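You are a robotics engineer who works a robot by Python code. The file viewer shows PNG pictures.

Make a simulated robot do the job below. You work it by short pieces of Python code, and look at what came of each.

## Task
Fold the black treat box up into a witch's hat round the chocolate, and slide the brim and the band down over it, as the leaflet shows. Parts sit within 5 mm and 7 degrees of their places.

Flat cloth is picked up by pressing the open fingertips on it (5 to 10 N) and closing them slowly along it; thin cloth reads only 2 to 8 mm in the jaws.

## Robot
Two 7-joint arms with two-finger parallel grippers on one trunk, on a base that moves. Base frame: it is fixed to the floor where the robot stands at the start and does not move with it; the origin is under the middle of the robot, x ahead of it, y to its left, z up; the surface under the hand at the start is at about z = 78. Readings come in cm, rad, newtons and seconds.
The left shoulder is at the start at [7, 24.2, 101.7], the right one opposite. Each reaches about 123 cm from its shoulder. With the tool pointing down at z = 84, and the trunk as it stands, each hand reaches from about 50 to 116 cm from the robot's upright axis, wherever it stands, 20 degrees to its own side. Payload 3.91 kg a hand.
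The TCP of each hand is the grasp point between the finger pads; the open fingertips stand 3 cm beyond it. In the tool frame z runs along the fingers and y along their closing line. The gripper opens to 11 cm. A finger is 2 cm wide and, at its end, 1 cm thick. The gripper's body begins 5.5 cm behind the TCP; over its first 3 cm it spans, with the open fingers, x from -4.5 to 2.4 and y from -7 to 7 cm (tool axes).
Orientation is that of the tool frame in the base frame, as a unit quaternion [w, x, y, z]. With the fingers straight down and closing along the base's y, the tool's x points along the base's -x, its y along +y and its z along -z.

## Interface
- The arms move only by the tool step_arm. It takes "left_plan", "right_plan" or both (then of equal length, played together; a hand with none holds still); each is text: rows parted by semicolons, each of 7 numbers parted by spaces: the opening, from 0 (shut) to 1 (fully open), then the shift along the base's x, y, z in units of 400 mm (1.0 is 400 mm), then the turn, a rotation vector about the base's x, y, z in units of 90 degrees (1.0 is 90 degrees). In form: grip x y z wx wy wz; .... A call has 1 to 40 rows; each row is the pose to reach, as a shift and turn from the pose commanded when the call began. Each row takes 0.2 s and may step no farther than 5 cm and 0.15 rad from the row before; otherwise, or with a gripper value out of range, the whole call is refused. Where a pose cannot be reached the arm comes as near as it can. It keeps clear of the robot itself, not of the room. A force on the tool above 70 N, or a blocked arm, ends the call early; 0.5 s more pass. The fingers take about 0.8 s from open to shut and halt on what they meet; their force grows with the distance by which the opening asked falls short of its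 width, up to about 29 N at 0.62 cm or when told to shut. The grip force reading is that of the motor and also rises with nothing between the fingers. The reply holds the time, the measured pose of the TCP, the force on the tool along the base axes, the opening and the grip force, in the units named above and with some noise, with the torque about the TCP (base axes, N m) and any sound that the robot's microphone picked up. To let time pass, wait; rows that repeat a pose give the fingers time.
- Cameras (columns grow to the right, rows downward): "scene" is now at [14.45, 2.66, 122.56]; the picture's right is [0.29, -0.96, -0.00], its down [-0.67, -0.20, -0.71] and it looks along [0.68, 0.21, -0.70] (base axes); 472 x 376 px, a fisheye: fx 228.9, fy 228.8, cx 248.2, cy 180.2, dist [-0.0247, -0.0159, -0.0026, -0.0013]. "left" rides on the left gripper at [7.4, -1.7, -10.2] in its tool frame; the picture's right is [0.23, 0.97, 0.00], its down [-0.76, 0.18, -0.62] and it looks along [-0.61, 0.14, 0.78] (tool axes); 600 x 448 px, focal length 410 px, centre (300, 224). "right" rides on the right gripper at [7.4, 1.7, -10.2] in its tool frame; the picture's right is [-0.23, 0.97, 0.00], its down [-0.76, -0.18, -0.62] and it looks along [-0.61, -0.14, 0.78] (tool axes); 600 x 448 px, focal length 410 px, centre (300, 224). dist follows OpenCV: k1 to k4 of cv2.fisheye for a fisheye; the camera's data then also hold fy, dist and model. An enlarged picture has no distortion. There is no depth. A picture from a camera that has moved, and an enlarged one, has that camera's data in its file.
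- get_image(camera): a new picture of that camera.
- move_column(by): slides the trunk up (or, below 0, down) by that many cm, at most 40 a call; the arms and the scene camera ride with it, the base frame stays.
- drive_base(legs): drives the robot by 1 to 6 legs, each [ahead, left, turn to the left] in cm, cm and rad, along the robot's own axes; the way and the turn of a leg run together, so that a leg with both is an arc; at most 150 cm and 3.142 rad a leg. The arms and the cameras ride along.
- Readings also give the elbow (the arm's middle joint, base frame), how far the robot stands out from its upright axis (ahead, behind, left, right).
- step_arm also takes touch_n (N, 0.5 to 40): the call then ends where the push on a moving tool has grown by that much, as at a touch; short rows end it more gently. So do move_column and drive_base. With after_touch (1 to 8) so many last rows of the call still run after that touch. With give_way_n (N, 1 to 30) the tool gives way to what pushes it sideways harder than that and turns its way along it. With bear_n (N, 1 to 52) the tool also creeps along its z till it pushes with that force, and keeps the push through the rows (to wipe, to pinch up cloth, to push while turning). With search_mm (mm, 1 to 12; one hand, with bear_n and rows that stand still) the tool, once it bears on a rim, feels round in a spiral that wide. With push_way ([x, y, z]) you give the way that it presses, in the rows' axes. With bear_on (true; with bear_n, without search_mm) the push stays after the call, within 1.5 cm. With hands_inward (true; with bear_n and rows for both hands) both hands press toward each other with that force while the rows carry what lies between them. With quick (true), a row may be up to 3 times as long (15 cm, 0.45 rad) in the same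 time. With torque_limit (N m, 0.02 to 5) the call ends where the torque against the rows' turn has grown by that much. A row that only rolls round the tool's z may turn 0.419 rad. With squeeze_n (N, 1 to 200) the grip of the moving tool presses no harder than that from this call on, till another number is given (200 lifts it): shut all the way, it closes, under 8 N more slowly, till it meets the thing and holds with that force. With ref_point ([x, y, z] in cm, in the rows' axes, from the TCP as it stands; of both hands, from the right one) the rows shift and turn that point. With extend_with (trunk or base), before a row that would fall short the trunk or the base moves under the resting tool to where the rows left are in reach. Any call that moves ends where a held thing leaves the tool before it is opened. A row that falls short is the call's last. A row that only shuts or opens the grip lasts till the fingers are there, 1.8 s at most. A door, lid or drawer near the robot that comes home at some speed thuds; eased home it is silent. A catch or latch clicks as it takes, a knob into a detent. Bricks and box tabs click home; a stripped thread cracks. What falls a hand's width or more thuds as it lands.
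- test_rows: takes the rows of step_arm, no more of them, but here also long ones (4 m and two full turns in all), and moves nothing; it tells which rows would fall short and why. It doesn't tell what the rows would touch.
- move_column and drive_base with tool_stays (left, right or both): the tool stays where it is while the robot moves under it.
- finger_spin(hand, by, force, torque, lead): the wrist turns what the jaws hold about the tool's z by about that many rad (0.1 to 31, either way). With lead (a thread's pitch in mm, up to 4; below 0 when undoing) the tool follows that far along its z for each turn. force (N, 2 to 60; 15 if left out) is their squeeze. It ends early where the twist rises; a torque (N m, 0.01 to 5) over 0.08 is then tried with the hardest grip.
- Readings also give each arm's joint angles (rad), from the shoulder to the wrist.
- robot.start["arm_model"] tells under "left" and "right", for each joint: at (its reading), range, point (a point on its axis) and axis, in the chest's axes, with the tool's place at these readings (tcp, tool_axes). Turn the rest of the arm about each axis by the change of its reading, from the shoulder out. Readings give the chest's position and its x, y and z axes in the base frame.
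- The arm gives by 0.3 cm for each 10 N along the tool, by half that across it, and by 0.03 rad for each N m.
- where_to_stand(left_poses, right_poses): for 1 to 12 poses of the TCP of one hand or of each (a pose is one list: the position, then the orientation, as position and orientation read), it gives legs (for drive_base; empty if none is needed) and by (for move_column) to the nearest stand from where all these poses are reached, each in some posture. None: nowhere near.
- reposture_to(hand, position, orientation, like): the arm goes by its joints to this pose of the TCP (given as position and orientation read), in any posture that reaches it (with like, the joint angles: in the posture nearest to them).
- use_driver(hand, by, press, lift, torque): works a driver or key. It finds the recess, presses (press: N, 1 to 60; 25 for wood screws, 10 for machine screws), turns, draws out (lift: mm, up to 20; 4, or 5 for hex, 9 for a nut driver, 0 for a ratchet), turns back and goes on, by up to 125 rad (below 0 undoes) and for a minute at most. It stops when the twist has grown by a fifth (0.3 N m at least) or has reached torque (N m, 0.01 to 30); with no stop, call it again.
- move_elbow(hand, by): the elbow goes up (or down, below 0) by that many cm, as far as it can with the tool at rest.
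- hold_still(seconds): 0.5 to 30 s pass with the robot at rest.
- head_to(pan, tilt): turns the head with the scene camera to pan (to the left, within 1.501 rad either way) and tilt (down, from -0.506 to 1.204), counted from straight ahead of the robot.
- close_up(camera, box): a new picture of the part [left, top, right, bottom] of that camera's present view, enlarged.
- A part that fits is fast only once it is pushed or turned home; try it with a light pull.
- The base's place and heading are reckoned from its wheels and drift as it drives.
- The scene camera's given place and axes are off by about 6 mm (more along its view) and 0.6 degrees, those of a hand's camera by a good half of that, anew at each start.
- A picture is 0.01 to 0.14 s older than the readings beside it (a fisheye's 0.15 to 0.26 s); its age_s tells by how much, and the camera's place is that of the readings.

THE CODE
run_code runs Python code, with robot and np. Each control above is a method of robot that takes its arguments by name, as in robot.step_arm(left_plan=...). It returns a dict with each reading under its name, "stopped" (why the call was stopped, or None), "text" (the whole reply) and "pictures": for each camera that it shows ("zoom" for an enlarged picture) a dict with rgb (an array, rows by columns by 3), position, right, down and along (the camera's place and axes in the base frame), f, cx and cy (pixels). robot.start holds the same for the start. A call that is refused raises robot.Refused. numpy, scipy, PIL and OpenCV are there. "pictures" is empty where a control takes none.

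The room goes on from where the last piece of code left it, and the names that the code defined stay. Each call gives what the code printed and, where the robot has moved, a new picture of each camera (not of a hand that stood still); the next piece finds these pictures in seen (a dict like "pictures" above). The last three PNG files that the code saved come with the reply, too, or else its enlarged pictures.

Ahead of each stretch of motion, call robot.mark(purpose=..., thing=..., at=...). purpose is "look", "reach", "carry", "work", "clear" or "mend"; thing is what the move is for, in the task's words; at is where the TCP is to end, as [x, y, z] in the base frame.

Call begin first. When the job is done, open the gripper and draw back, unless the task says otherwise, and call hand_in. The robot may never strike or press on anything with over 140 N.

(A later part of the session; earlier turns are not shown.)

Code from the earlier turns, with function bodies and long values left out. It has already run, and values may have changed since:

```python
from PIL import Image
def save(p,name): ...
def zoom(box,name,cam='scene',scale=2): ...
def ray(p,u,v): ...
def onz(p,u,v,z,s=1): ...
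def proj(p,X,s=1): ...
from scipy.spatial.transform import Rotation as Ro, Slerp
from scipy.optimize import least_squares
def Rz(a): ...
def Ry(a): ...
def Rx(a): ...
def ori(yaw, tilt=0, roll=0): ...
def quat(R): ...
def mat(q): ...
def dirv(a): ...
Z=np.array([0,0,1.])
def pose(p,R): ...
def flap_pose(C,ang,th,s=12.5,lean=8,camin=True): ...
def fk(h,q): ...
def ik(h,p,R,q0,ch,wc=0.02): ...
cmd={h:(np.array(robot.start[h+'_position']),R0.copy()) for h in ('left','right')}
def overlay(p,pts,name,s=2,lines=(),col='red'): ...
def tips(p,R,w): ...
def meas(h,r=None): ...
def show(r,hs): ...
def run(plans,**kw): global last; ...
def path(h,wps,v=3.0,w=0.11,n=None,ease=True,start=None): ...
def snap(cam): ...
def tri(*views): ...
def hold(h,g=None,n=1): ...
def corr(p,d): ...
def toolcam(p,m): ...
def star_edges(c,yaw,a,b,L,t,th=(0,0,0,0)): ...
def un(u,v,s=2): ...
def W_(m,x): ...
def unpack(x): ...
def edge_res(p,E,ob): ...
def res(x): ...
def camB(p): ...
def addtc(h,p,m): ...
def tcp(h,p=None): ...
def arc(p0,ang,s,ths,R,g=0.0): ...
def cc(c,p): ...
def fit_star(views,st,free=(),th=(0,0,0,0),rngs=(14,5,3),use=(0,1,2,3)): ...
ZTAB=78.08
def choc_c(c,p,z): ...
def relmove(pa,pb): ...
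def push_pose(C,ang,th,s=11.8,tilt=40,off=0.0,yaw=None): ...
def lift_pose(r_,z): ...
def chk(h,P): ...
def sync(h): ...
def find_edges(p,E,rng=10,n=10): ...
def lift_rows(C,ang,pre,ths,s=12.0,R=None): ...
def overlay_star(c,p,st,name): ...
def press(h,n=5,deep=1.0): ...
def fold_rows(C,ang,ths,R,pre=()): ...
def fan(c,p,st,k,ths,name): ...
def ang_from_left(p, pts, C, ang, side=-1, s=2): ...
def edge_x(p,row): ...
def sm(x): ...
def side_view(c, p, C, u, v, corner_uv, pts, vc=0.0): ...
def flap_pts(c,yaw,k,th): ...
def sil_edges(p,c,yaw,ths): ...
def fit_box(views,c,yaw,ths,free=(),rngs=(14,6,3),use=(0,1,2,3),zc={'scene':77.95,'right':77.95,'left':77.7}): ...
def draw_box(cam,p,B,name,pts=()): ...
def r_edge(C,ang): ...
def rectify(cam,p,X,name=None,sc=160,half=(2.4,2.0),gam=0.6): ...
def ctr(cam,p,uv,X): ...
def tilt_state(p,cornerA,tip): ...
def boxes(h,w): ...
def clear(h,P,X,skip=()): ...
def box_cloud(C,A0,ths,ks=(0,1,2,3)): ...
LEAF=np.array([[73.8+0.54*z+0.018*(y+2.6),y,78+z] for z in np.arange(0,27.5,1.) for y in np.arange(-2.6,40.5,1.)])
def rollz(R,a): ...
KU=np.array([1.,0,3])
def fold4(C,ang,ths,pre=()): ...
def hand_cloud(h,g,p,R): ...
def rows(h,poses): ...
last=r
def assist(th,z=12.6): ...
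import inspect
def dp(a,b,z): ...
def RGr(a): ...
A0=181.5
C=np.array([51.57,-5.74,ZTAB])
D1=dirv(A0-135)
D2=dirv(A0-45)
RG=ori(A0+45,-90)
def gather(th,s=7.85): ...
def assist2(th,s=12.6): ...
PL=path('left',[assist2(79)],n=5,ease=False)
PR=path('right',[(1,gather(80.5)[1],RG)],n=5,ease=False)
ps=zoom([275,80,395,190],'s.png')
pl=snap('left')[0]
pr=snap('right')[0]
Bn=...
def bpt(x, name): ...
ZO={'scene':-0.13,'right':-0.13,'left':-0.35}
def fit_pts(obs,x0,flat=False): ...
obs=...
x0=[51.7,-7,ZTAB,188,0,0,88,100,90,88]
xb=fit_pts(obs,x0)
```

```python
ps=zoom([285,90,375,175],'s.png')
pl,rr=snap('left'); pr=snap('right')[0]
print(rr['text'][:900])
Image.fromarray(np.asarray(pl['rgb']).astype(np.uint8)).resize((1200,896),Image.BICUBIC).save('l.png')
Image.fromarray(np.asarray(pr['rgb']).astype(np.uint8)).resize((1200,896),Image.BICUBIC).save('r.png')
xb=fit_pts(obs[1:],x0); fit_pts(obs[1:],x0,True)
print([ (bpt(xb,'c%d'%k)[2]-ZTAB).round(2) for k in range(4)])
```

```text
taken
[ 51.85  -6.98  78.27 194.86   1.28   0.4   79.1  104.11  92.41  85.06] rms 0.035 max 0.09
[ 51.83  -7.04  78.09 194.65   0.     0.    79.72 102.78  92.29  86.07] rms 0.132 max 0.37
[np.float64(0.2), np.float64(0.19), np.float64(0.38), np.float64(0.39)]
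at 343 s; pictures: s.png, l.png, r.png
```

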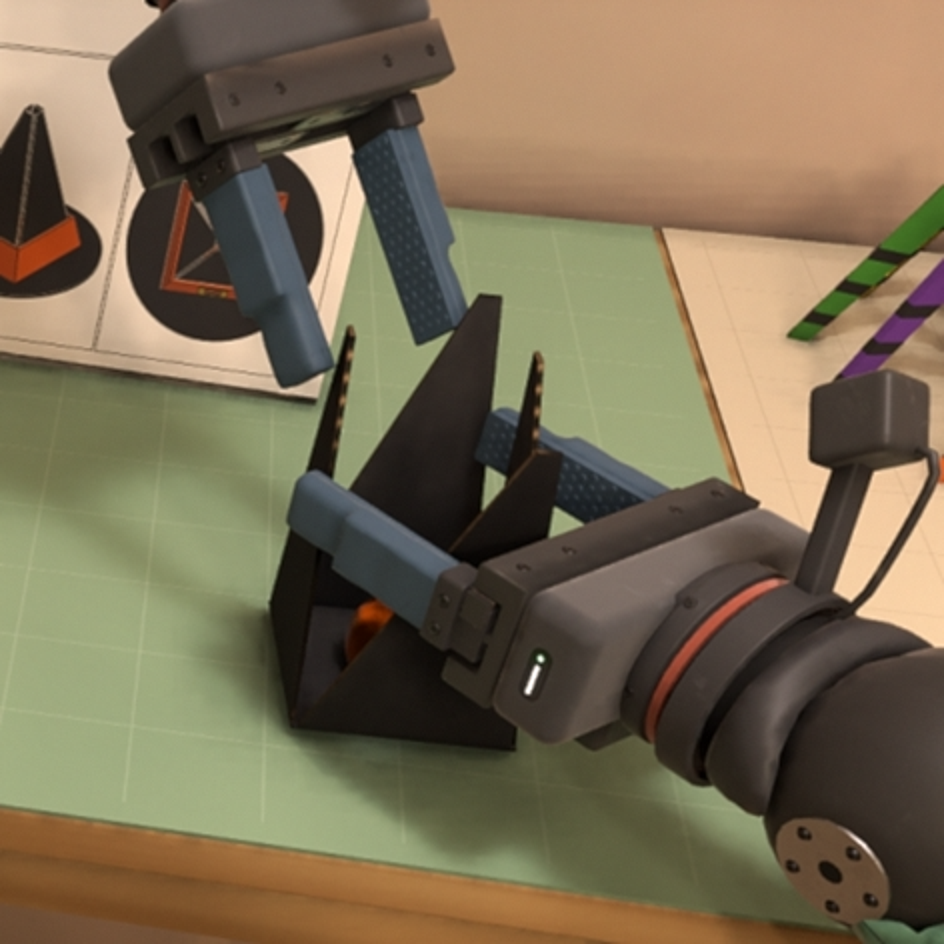

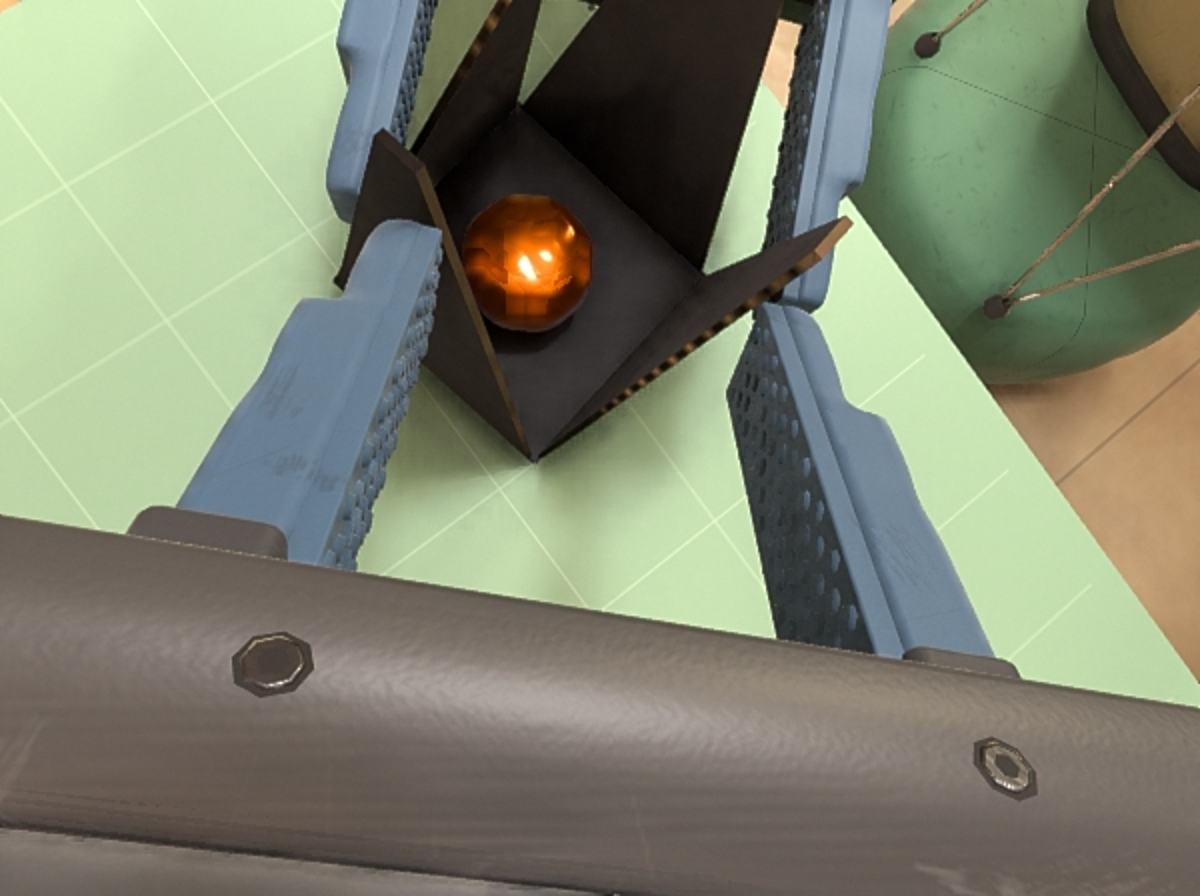

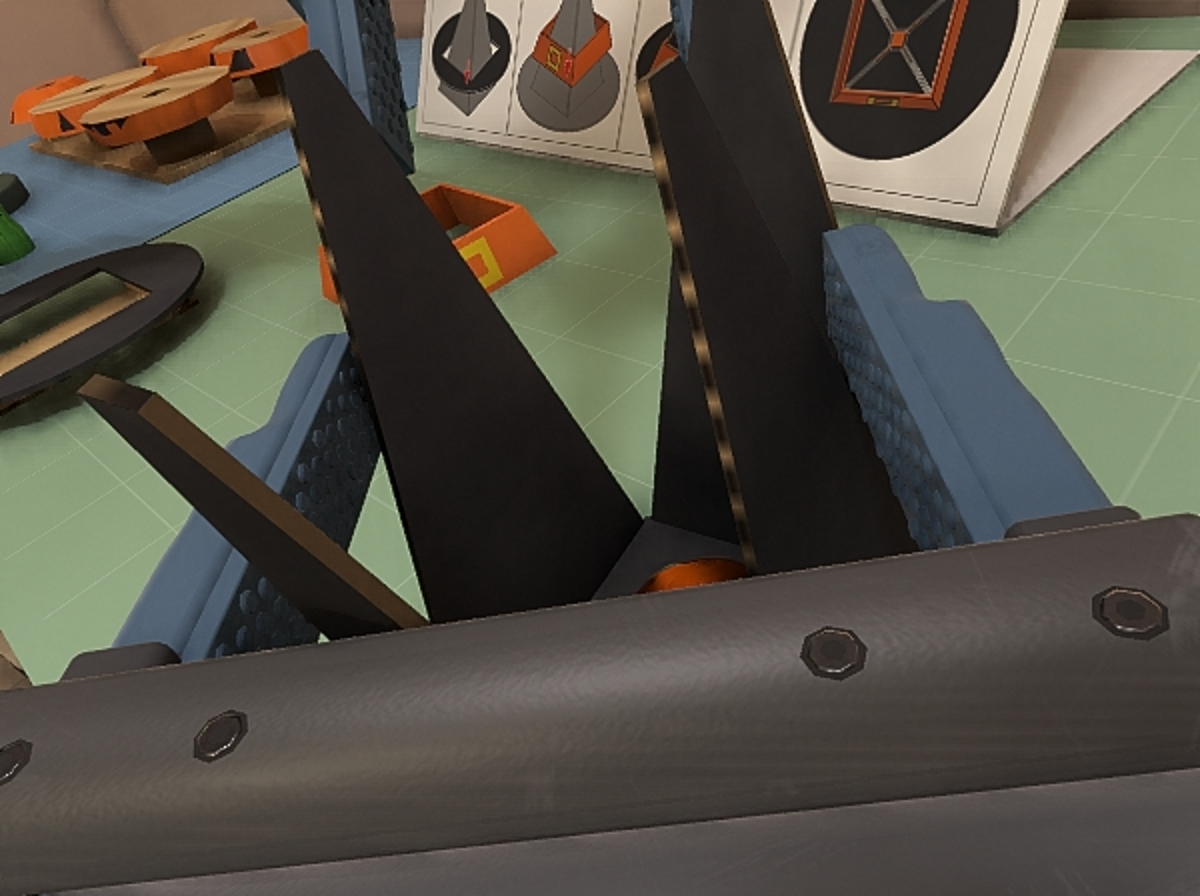

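```python
D1o,D2o,RGo=D1.copy(),D2.copy(),RG.copy()
A0=194.5; C=np.array([51.84,-6.98,ZTAB])
D1=dirv(A0-135); D2=dirv(A0-45); RG=ori(A0+45,-90); RA=ori(A0-135,-45)
p0=cmd['right'][0]
PR=path('right',[(1,p0-1.0*D2o-0.1*D1o,RGo)],n=6,ease=False)
PR+=path('right',[(0.985,dp(-0.3,0,8.7),RG)],n=10,start=PR[-1])
PL=path('left',[assist2(85)],n=7); PL+=[PL[-1]]*(len(PR)-len(PL))
for g,p,R in PR[::2]:
    print([ (np.round([(p+R@np.array([0,s*g*5.5,3])-C)@D for D in (D1,D2)],2)) for s in (-1,1)])
print(robot.test_rows(right_plan=rows('right',PR),left_plan=rows('left',PL))['text'])
print(clear('left',PL[::4],LEAF))
robot.mark(purpose='mend',thing='the caught flap of the treat box',at=list(map(float,PR[-1][1])))
r=run({'right':PR+[PR[-1]],'left':PL+[PL[-1]]},squeeze_n=8)
import time; time.sleep(0.4)
ps=zoom([285,90,375,175],'s.png')
```

```text
[array([3.49, 4.63]), array([ 1.51, -3.97])]
[array([3.48, 4.74]), array([ 1.3 , -4.71])]
[array([3.47, 4.84]), array([ 1.1 , -5.45])]
[array([3.44, 4.92]), array([ 1.07, -5.81])]
[array([3.29, 5.05]), array([ 1.44, -5.75])]
[array([3.1 , 5.19]), array([ 1.87, -5.66])]
[array([2.91, 5.31]), array([ 2.28, -5.55])]
[array([2.74, 5.4 ]), array([ 2.63, -5.44])]
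every row is in reach
12.5wrist 14.6wrist 15.1wrist 15.1wrist
right t 346.8 p [51.84 -7.3  86.89] dp [ 0.15 -0.06  0.11] dR [-0.08  0.14  0.01] F [-0.1, -0.1, 0.2] T [0.0, -0.01, 0.02] w 10.71 gf 0.2 stop None
left t 346.8 p [55.14 -1.4  92.19] dp [-0.08 -0.16  0.14] dR [0.26 0.05 0.38] F [-0.1, 0.8, 0.4] T [0.0, 0.0, 0.0] w 7.78 gf 0.1 stop None
["left joints allow a turn about the tool's z of: [5.061, -1.396]", "right joints allow a turn about the tool's z of: [2.967, -4.014]"]
at 347 s; pictures: scene, right, left, s.png
```

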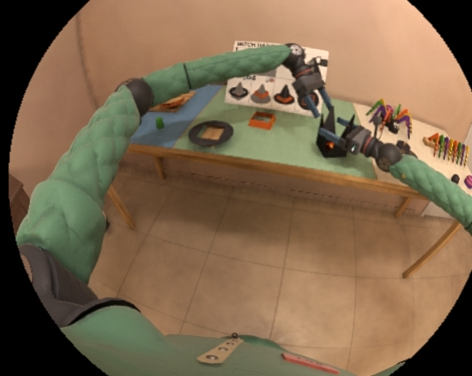

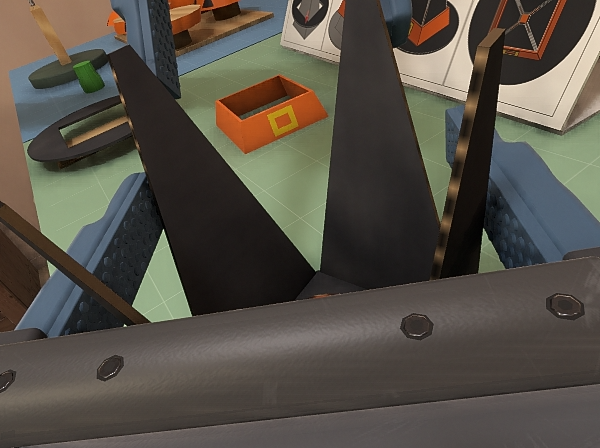

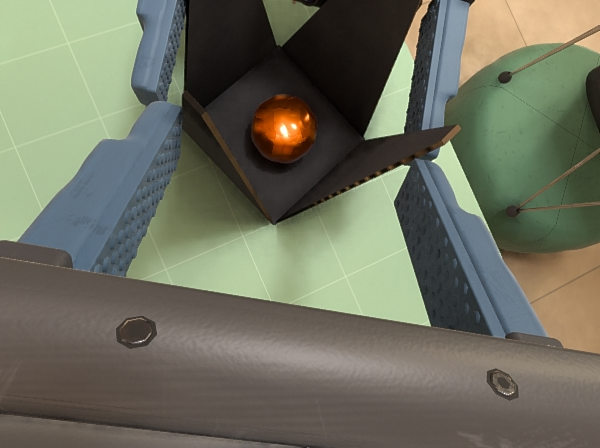

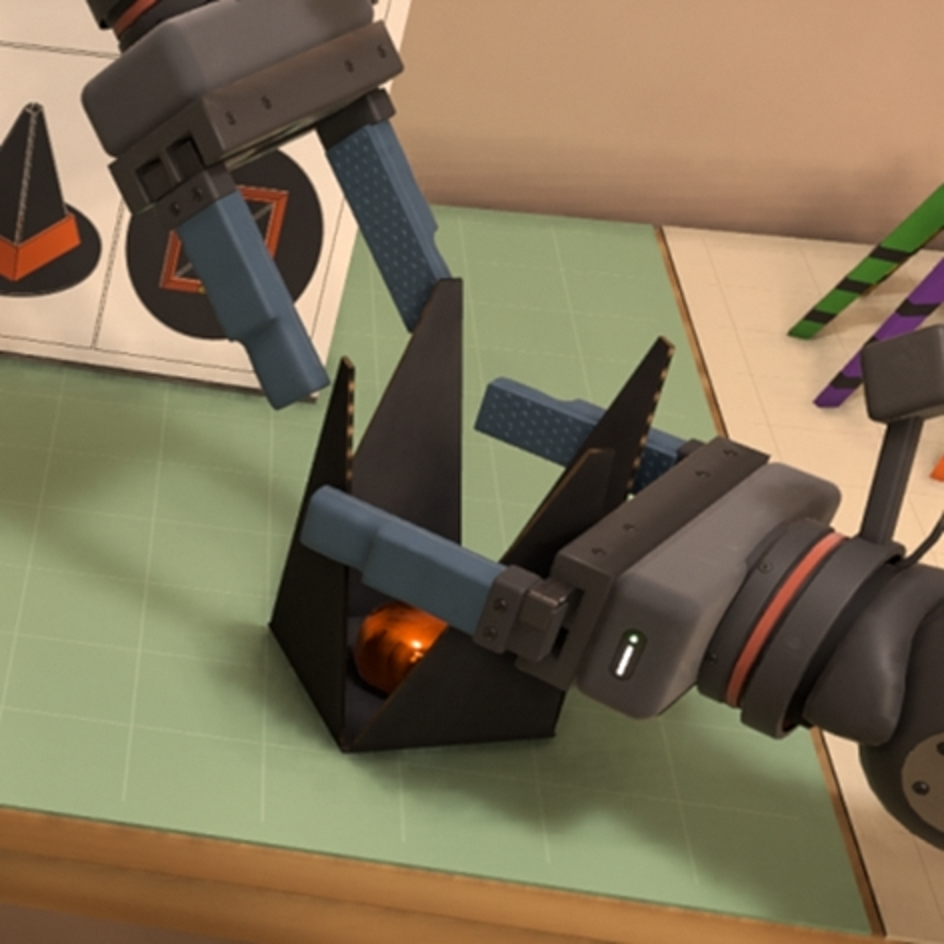

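```python
print(last['text'])
pl=sync('left'); pr=sync('right')
Bn=fit_box([('scene',ps),('left',pl),('right',pr)],C+np.array([0.0,-0.4,0]),203,[81,81,86,82],free=(0,1,2,3),rngs=(20,14,8,5,3))
print(Bn)
draw_box('left',pl,Bn,'l.png'); draw_box('right',pr,Bn,'r.png')
pz=zoom([340,90,472,230],'s.png')
```

```text
t: 346.8
left_position: [55.14, -1.4, 92.19]
left_orientation: [-0.331, -0.462, 0.801, -0.189]
left_ft_force: [-0.1, 0.8, 0.4]
left_torque: [0.0, 0.0, 0.0]
left_gripper_width: 7.78
left_grip_force: 0.1
left_joint angles: [1.546, 0.508, -1.449, 1.426, 2.253, -1.379, 1.922]
left_elbow: [27.51, 47.25, 101.55]
right_position: [51.84, -7.3, 86.89]
right_orientation: [-0.351, 0.615, 0.351, 0.613]
right_ft_force: [-0.1, -0.1, 0.2]
right_torque: [0.0, -0.01, 0.02]
right_gripper_width: 10.71
right_grip_force: 0.2
right_joint angles: [1.225, 0.913, -1.422, 1.958, -1.845, -0.04, 0.024]
right_elbow: [12.83, -64.79, 90.54]
left joints allow a turn about the tool's z of: [5.061, -1.396]
right joints allow a turn about the tool's z of: [2.967, -4.014]
trunk travel left (down, up): [-46.7, 47.3]
robot x, y, heading: [-28.22, 0.35, 0.006]
stands out: [97.4, 27.0, 56.1, 73.5]
chest position: [-27.34, -0.19, 102.23]
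chest axes: [[0.9999, 0.0021, -0.0106], [-0.0021, 1.0, 0.0013], [0.0106, -0.0013, 0.9999]]
head pan, tilt: [0.293, 0.764]
left tcp [55.15 -1.3  92.11] was [55.22 -1.24 92.05] dR [0.38 0.03 0.39]
right tcp [51.81 -7.18 86.87] was [51.69 -7.24 86.78] dR [-0.08  0.21  0.04]
fit [ 51.9   -7.31 203.4   82.12  84.78  85.27  83.33] [76, 78, 47] rms 0.056
(array([51.9 , -7.31, 78.08]), np.float64(203.39762109765044), [np.float64(82.12314160554358), np.float64(84.7756018147988), np.float64(85.27375164478717), np.float64(83.32939356418608)])
at 347 s; pictures: l.png, r.png, s.png
```

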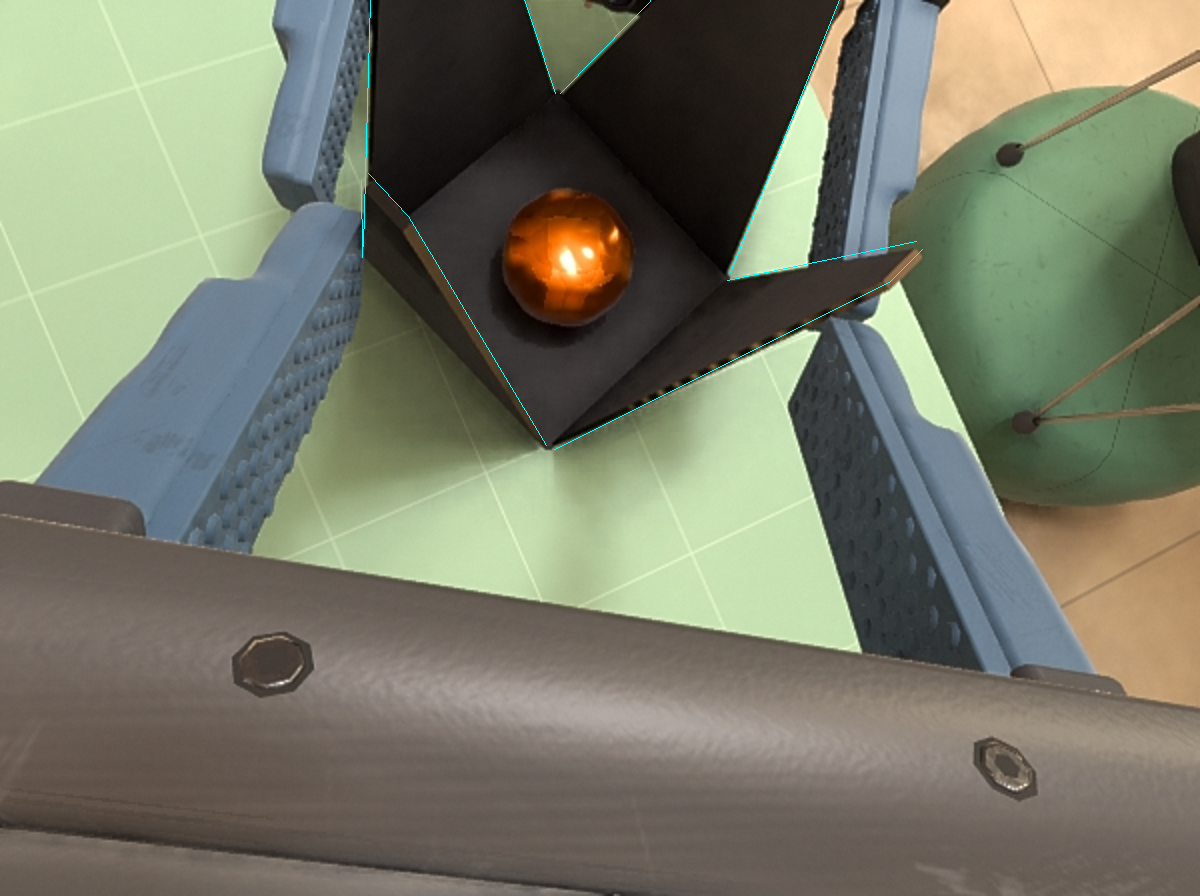

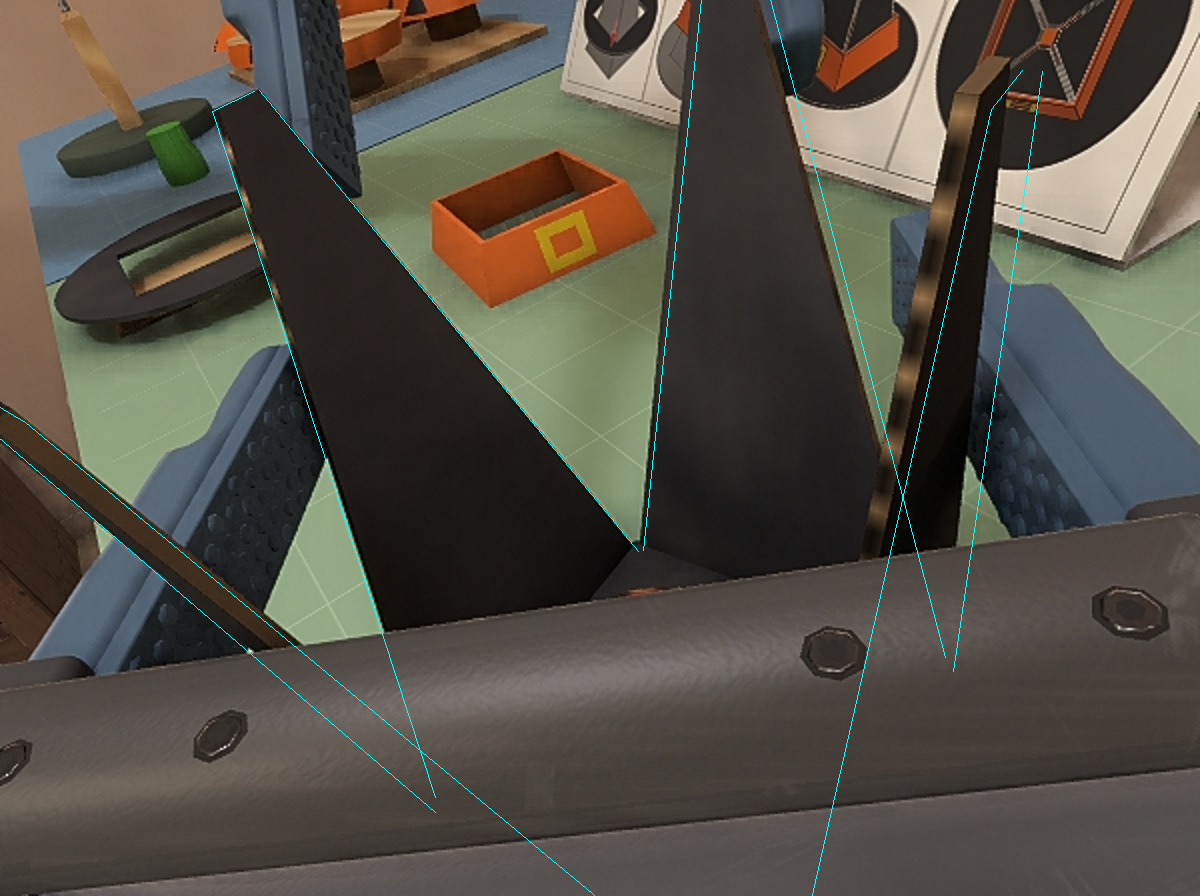

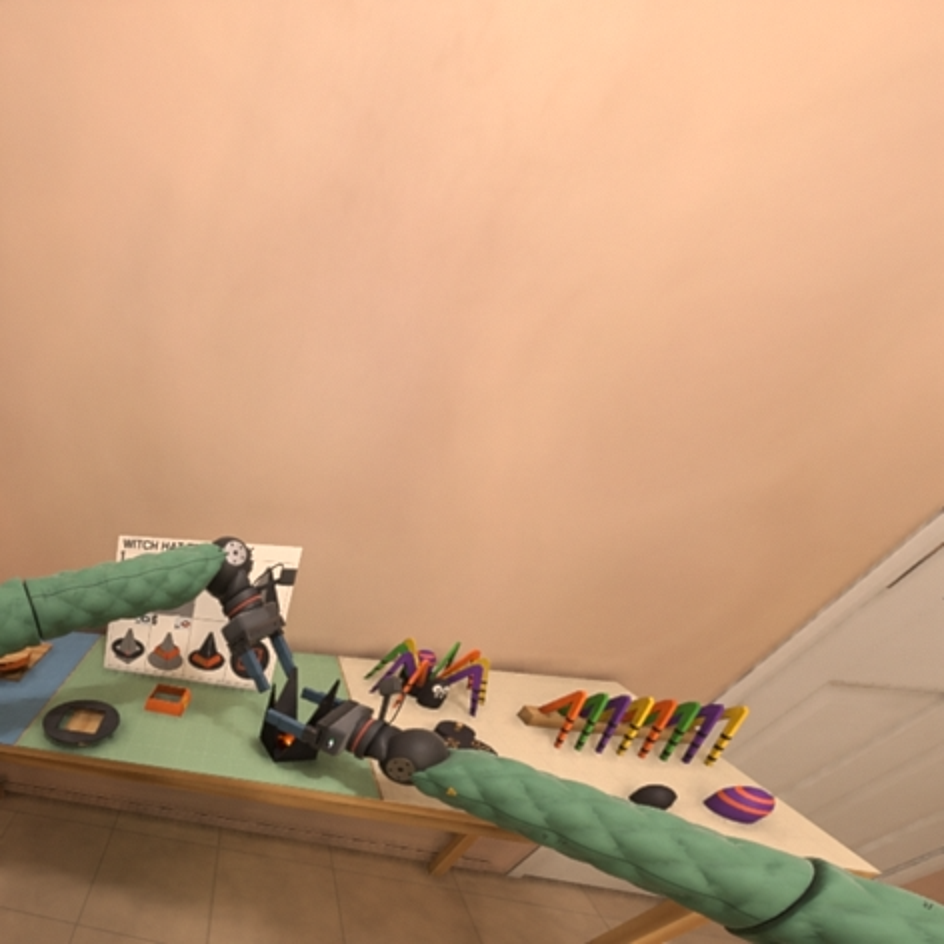

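```python
C,A0,TH=Bn
robot.mark(purpose='work',thing='fold the four flaps of the treat box together',at=list(map(float,cmd['right'][0])))
PR=[(w/11,cmd['right'][0],cmd['right'][1]) for w in (10.5,10.18,9.85,9.85)]
r=run({'right':PR},squeeze_n=4)
time.sleep(0.4)
def look(C0,A00,TH0,rngs=(14,8,5,3),box=[285,90,375,175]):
    global ps,pl,pr
    ps=zoom(box,'s.png'); pl=snap('left')[0]; pr=snap('right')[0]
    Bn=fit_box([('scene',ps),('left',pl),('right',pr)],C0,A00,TH0,free=(0,1,2,3),rngs=rngs)
    draw_box('scene',ps,Bn,'s.png'); draw_box('left',pl,Bn,'l.png'); draw_box('right',pr,Bn,'r.png'); return Bn
Bn=look(C,A0-3,[83,88,86,86])
```

```text
right t 348.3 p [51.69 -7.38 86.89] dp [-0.12 -0.2   0.02] dR [-0.09  0.32  0.3 ] F [0.0, -0.3, 0.8] T [-0.02, 0.01, 0.0] w 9.72 gf 0.4 stop None
["right joints allow a turn about the tool's z of: [2.967, -4.014]"]
fit [ 51.88  -7.35 201.33  81.67  89.32  85.04  86.44] [72, 70, 48] rms 0.064
at 348 s; pictures: scene, right, s.png, l.png, r.png
```

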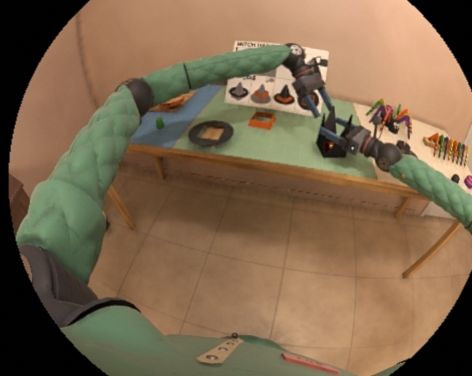

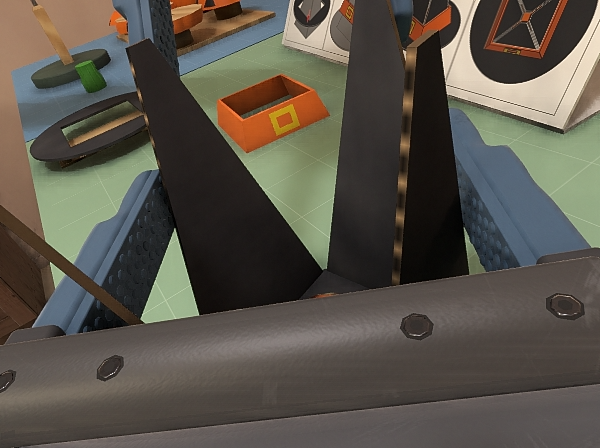

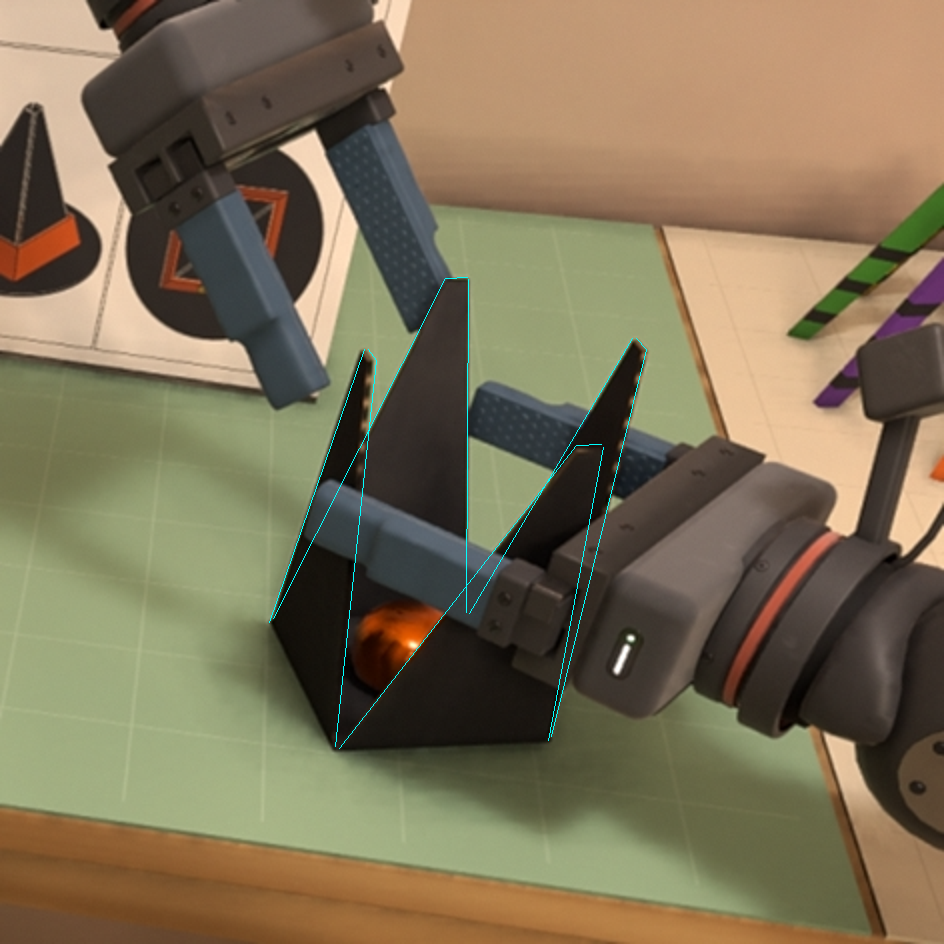

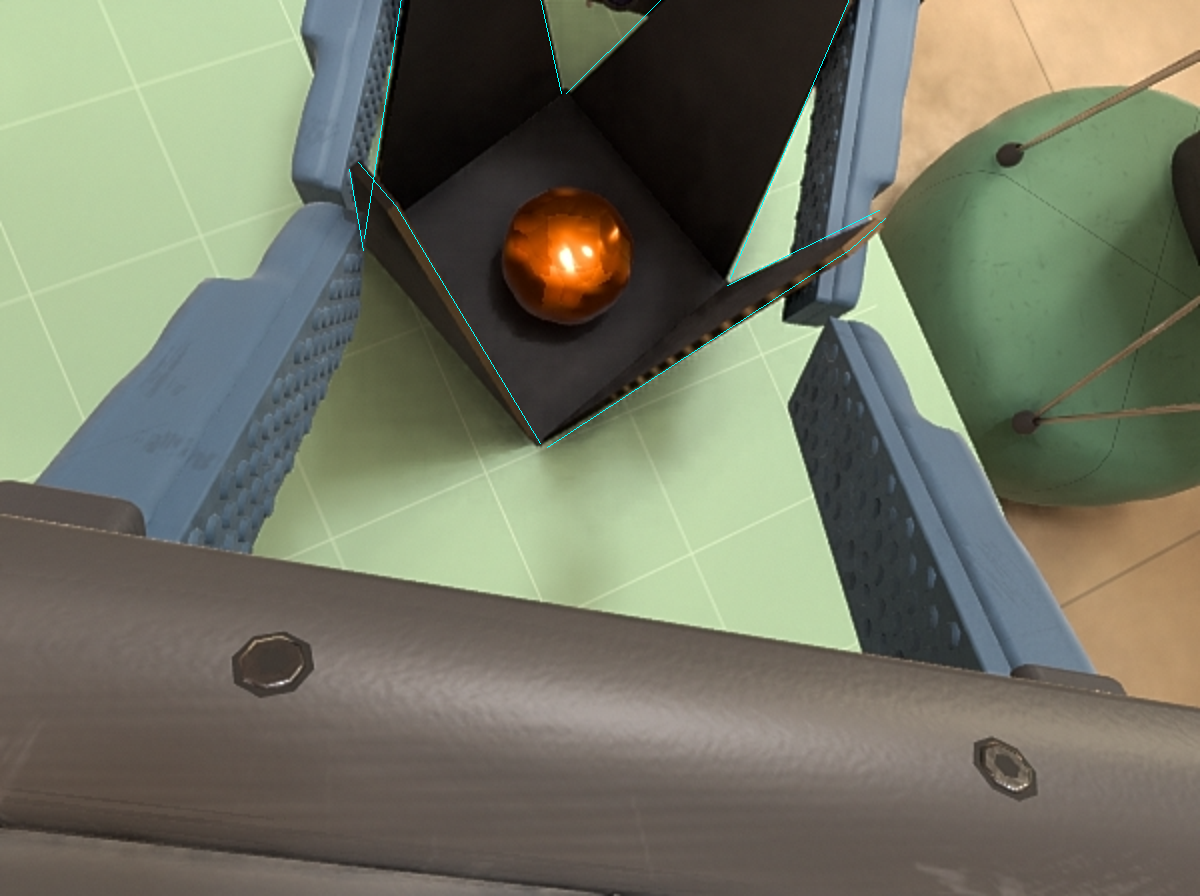

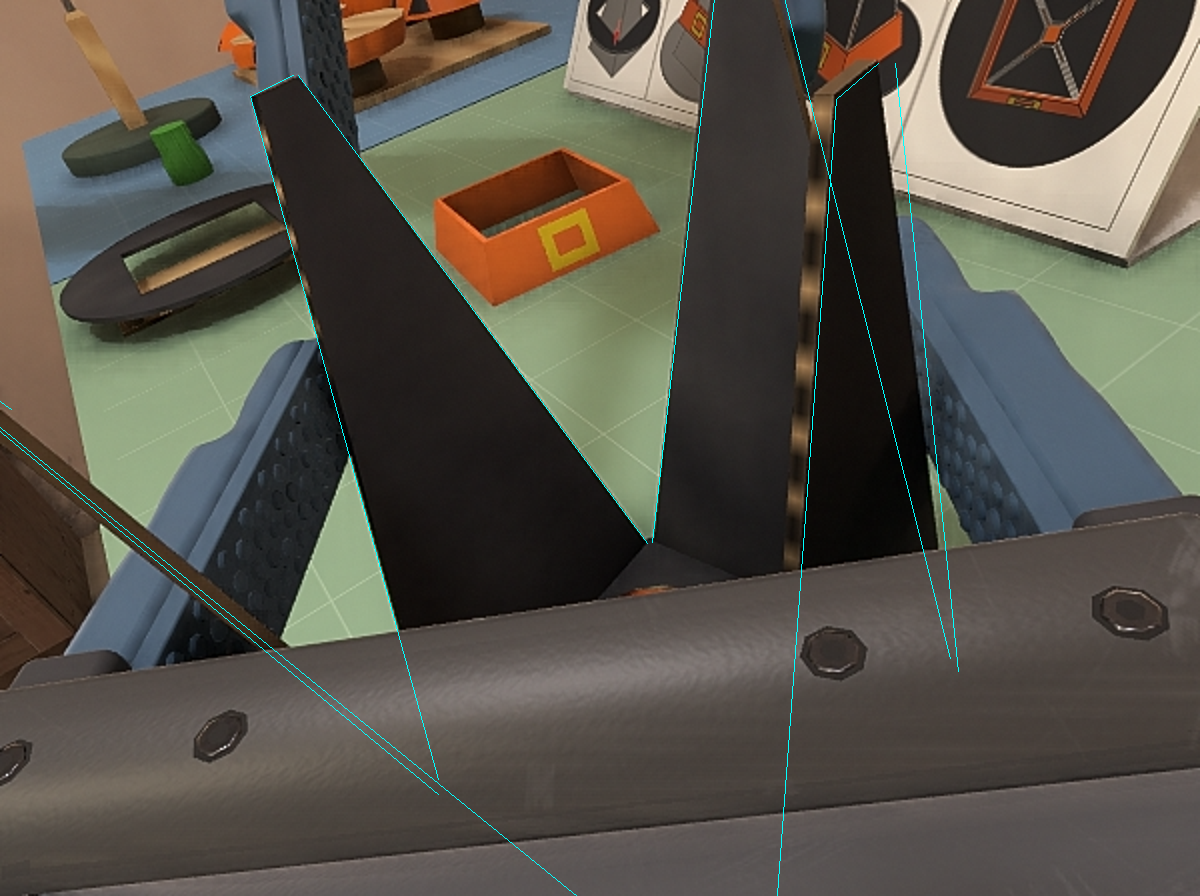

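```python
C,A0,TH=Bn
pl=sync('left'); pr=sync('right')
def fpt(k,th,s,v,c=None,a=None):
    c=C if c is None else c; a=A0 if a is None else a
    u=dirv(a+90*k); t=np.radians(th); return c+(4.25+s*np.cos(t)+0.075*np.sin(t))*u+v*dirv(a+90*k+90)+(0.075+s*np.sin(t))*Z
hwf=lambda s:4.07-0.2605*s
def hframe(P,p,R):
    d1=R[:,2]*[1,1,0]; d1/=np.linalg.norm(d1); d2=np.cross(Z,d1); return np.array([(P-p)@d1,(P-p)@d2])
S_=7.7
def edges(th): return [fpt(0,th[0],S_,-hwf(S_)),fpt(1,th[1],S_,hwf(S_)),fpt(2,th[2],S_,-hwf(S_)),fpt(3,th[3],S_,hwf(S_))]
E=[hframe(P,*cmd['right']) for P in edges(TH)]; print('edges in right frame',E)
pL,RL=cmd['left']
for s,k in ((1,3),(-1,2)):
    q=pL+RL@np.array([1,s*3.89,3])-C; print(k,'r',q@dirv(A0+90*k),'v',q@dirv(A0+90*k+90),'z',q[2],'flap r',4.325+12.6*np.cos(np.radians(TH[k])))
def two(Pp,Pm,zp,zm):
    d=(Pp-Pm)[:2]; w=np.sqrt(d@d-(zp-zm)**2); hd=np.degrees(np.arctan2(d[1],d[0])-np.arctan2(w,zp-zm)); return w,hd,(Pp+Pm)/2-(zp+zm)/2*dirv(hd)
def poseR(t0,t1):
    e=edges([t0,t1,90,90]); w,hd,m=two(e[0],e[1],E[0][0],E[1][0]); return w,hd,np.r_[m[:2],cmd['right'][0][2]]
def poseL(t2,t3,v2=-0.35,v3=-0.2):
    w,hd,m=two(fpt(3,t3,12.55,v3),fpt(2,t2,12.55,v2),0,0); R=ori(hd,-45); return w,hd,m-R@KU
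for u in np.linspace(0,1,5):
    t0=TH[0]+u*(101.5-TH[0]); t1=TH[1]+u*(102.5-TH[1]); tf=91+u*11
    w,hd,p=poseR(t0,t1); print(round(w,2),round(hd,1),p,[np.round(hframe(P,p,ori(hd+180,-90)),2) for P in edges([t0,t1,tf,tf])+[fpt(0,t0,6.3,hwf(6.3)),fpt(1,t1,6.3,-hwf(6.3)),C]], poseL(tf,tf))
```

```text
left tcp [55.15 -1.31 92.11] was [55.15 -1.3  92.11] dR [0.38 0.03 0.39]
right tcp [51.67 -7.31 86.85] was [51.81 -7.18 86.87] dR [-0.05  0.33  0.2 ]
edges in right frame [array([-2.93,  4.78]), array([-1.04, -4.95]), array([ 2.72, -4.91]), array([1.42, 4.85])]
3 r 5.750508296100901 v -0.613949411068978 z 12.619705760309955 flap r 5.10770805889912
2 r 5.421669208627889 v -0.36620898918865213 z 12.619705760309955 flap r 5.413800489307856
9.73 59.5 [51.75 -7.35 86.85] [array([-2.93,  4.87]), array([-1.04, -4.87]), array([ 2.09, -4.33]), array([1.04, 4.45]), array([-5.55,  1.21]), array([-4.56, -2.08]), array([ 0.07, -0.12])] (np.float64(5.925547881767478), np.float64(62.56959660744972), array([54.51, -2.31, 92.12]))
8.93 57.9 [52.02 -7.06 86.85] [array([-2.93,  4.46]), array([-1.04, -4.46]), array([ 1.51, -3.98]), array([0.3 , 4.26]), array([-5.54,  0.81]), array([-4.68, -1.84]), array([-0.32, -0.04])] (np.float64(5.076432171521851), np.float64(61.93899727720976), array([54.37, -2.72, 92.09]))
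8.12 56.0 [52.31 -6.77 86.85] [array([-2.93,  4.06]), array([-1.04, -4.06]), array([ 0.94, -3.64]), array([-0.46,  4.03]), array([-5.52,  0.39]), array([-4.81, -1.62]), array([-0.72,  0.02])] (np.float64(4.230597838189876), np.float64(61.0582583412753), array([54.23, -3.12, 92.04]))
7.31 53.7 [52.6  -6.49 86.85] [array([-2.93,  3.65]), array([-1.04, -3.65]), array([ 0.38, -3.33]), array([-1.21,  3.78]), array([-5.47, -0.06]), array([-4.95, -1.44]), array([-1.12,  0.06])] (np.float64(3.3906182998533994), np.float64(59.746365251843955), array([54.12, -3.54, 91.96]))
6.5 50.9 [52.91 -6.22 86.85] [array([-2.93,  3.25]), array([-1.04, -3.25]), array([-0.17, -3.06]), array([-1.98,  3.47]), array([-5.39, -0.52]), array([-5.09, -1.3 ]), array([-1.52,  0.08])] (np.float64(2.5598414560885576), np.float64(57.594160193197695), array([54.04, -3.98, 91.84]))
at 348 s; pictures: none, as the robot has not moved
```

```python
def lead(P,f=0.6):
    g=np.array([p[0] for p in P]); i=np.arange(len(P)); g2=np.interp(i+f,i,g); return [(float(np.clip(a,0,1)),p[1],p[2]) for a,p in zip(g2,P)]
def rowR(t0,t1):
    w,hd,p=poseR(t0,t1); return ((w+0.13)/11,p,ori(hd+180,-90))
def rowL(t2,t3):
    w,hd,p=poseL(t2,t3); return ((w-0.1)/11,p,ori(hd,-45))
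PL=[];PR=[]
for u in np.linspace(0,1,8)[1:]:
    PL.append(rowL(85+u*5.5,83.6+u*8.4)); PR.append(hold('right')[0])
for u in np.linspace(0,0.55,8)[1:]:
    PL.append(rowL(90.5+u*11,92+u*12)); PR.append(rowR(TH[0]+u*(101-TH[0]),TH[1]+u*(103-TH[1])))
PL=lead(PL+[PL[-1]]); PR=lead(PR+[PR[-1]])
print([ (round(float(a[0])*11,1),round(float(b[0])*11,1)) for a,b in zip(PL,PR)], chk('left',PL), chk('right',PR))
print(' '.join(clear('left',[a],hand_cloud('right',*b)) for a,b in zip(PL,PR)))
robot.mark(purpose='work',thing='fold the four flaps of the treat box together',at=[52.9,-6.2,86.85])
r=run({'right':PR,'left':PL},squeeze_n=8,touch_n=2.5)
time.sleep(0.4)
Bn=look(C,A0,[92.3,96.8,96.5,98.6])
```

```text
[(7.4, 9.8), (7.1, 9.8), (6.8, 9.8), (6.5, 9.8), (6.2, 9.8), (5.9, 9.8), (5.6, 9.7), (5.3, 9.5), (5.0, 9.2), (4.7, 9.0), (4.5, 8.7), (4.2, 8.4), (3.9, 8.2), (3.8, 8.1), (3.8, 8.1)] (np.float64(0.39), 0.049) (np.float64(0.16), 0.011)
2.4tip+1 2.3tip+1 2.2tip+1 2.1tip+1 2.1tip+1 2.1tip+1 2.1tip+1 1.9tip+1 1.8tip+1 1.7tip+1 1.7tip+1 1.7tip+1 1.7tip+1 1.7tip+1 1.7tip+1
right t 352.2 p [52.44 -6.72 86.72] dp [ 0.11 -0.03 -0.13] dR [-0.16  0.47  0.15] F [-0.6, -0.4, 0.3] T [0.01, 0.02, 0.02] w 7.93 gf 0.5 stop None
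left t 352.2 p [54.15 -3.31 92.07] dp [ 0.02 -0.06  0.06] dR [0.2  0.1  0.14] F [-0.8, 0.8, -0.2] T [-0.01, -0.01, 0.0] w 3.64 gf 0.0 stop None
["left joints allow a turn about the tool's z of: [5.061, -1.396]", "right joints allow a turn about the tool's z of: [3.665, -4.014]"]
fit [ 51.59  -7.4  199.57  95.25  94.42  95.56  98.78] [58, 36, 49] rms 0.051
at 352 s; pictures: scene, right, left, s.png, l.png, r.png
```

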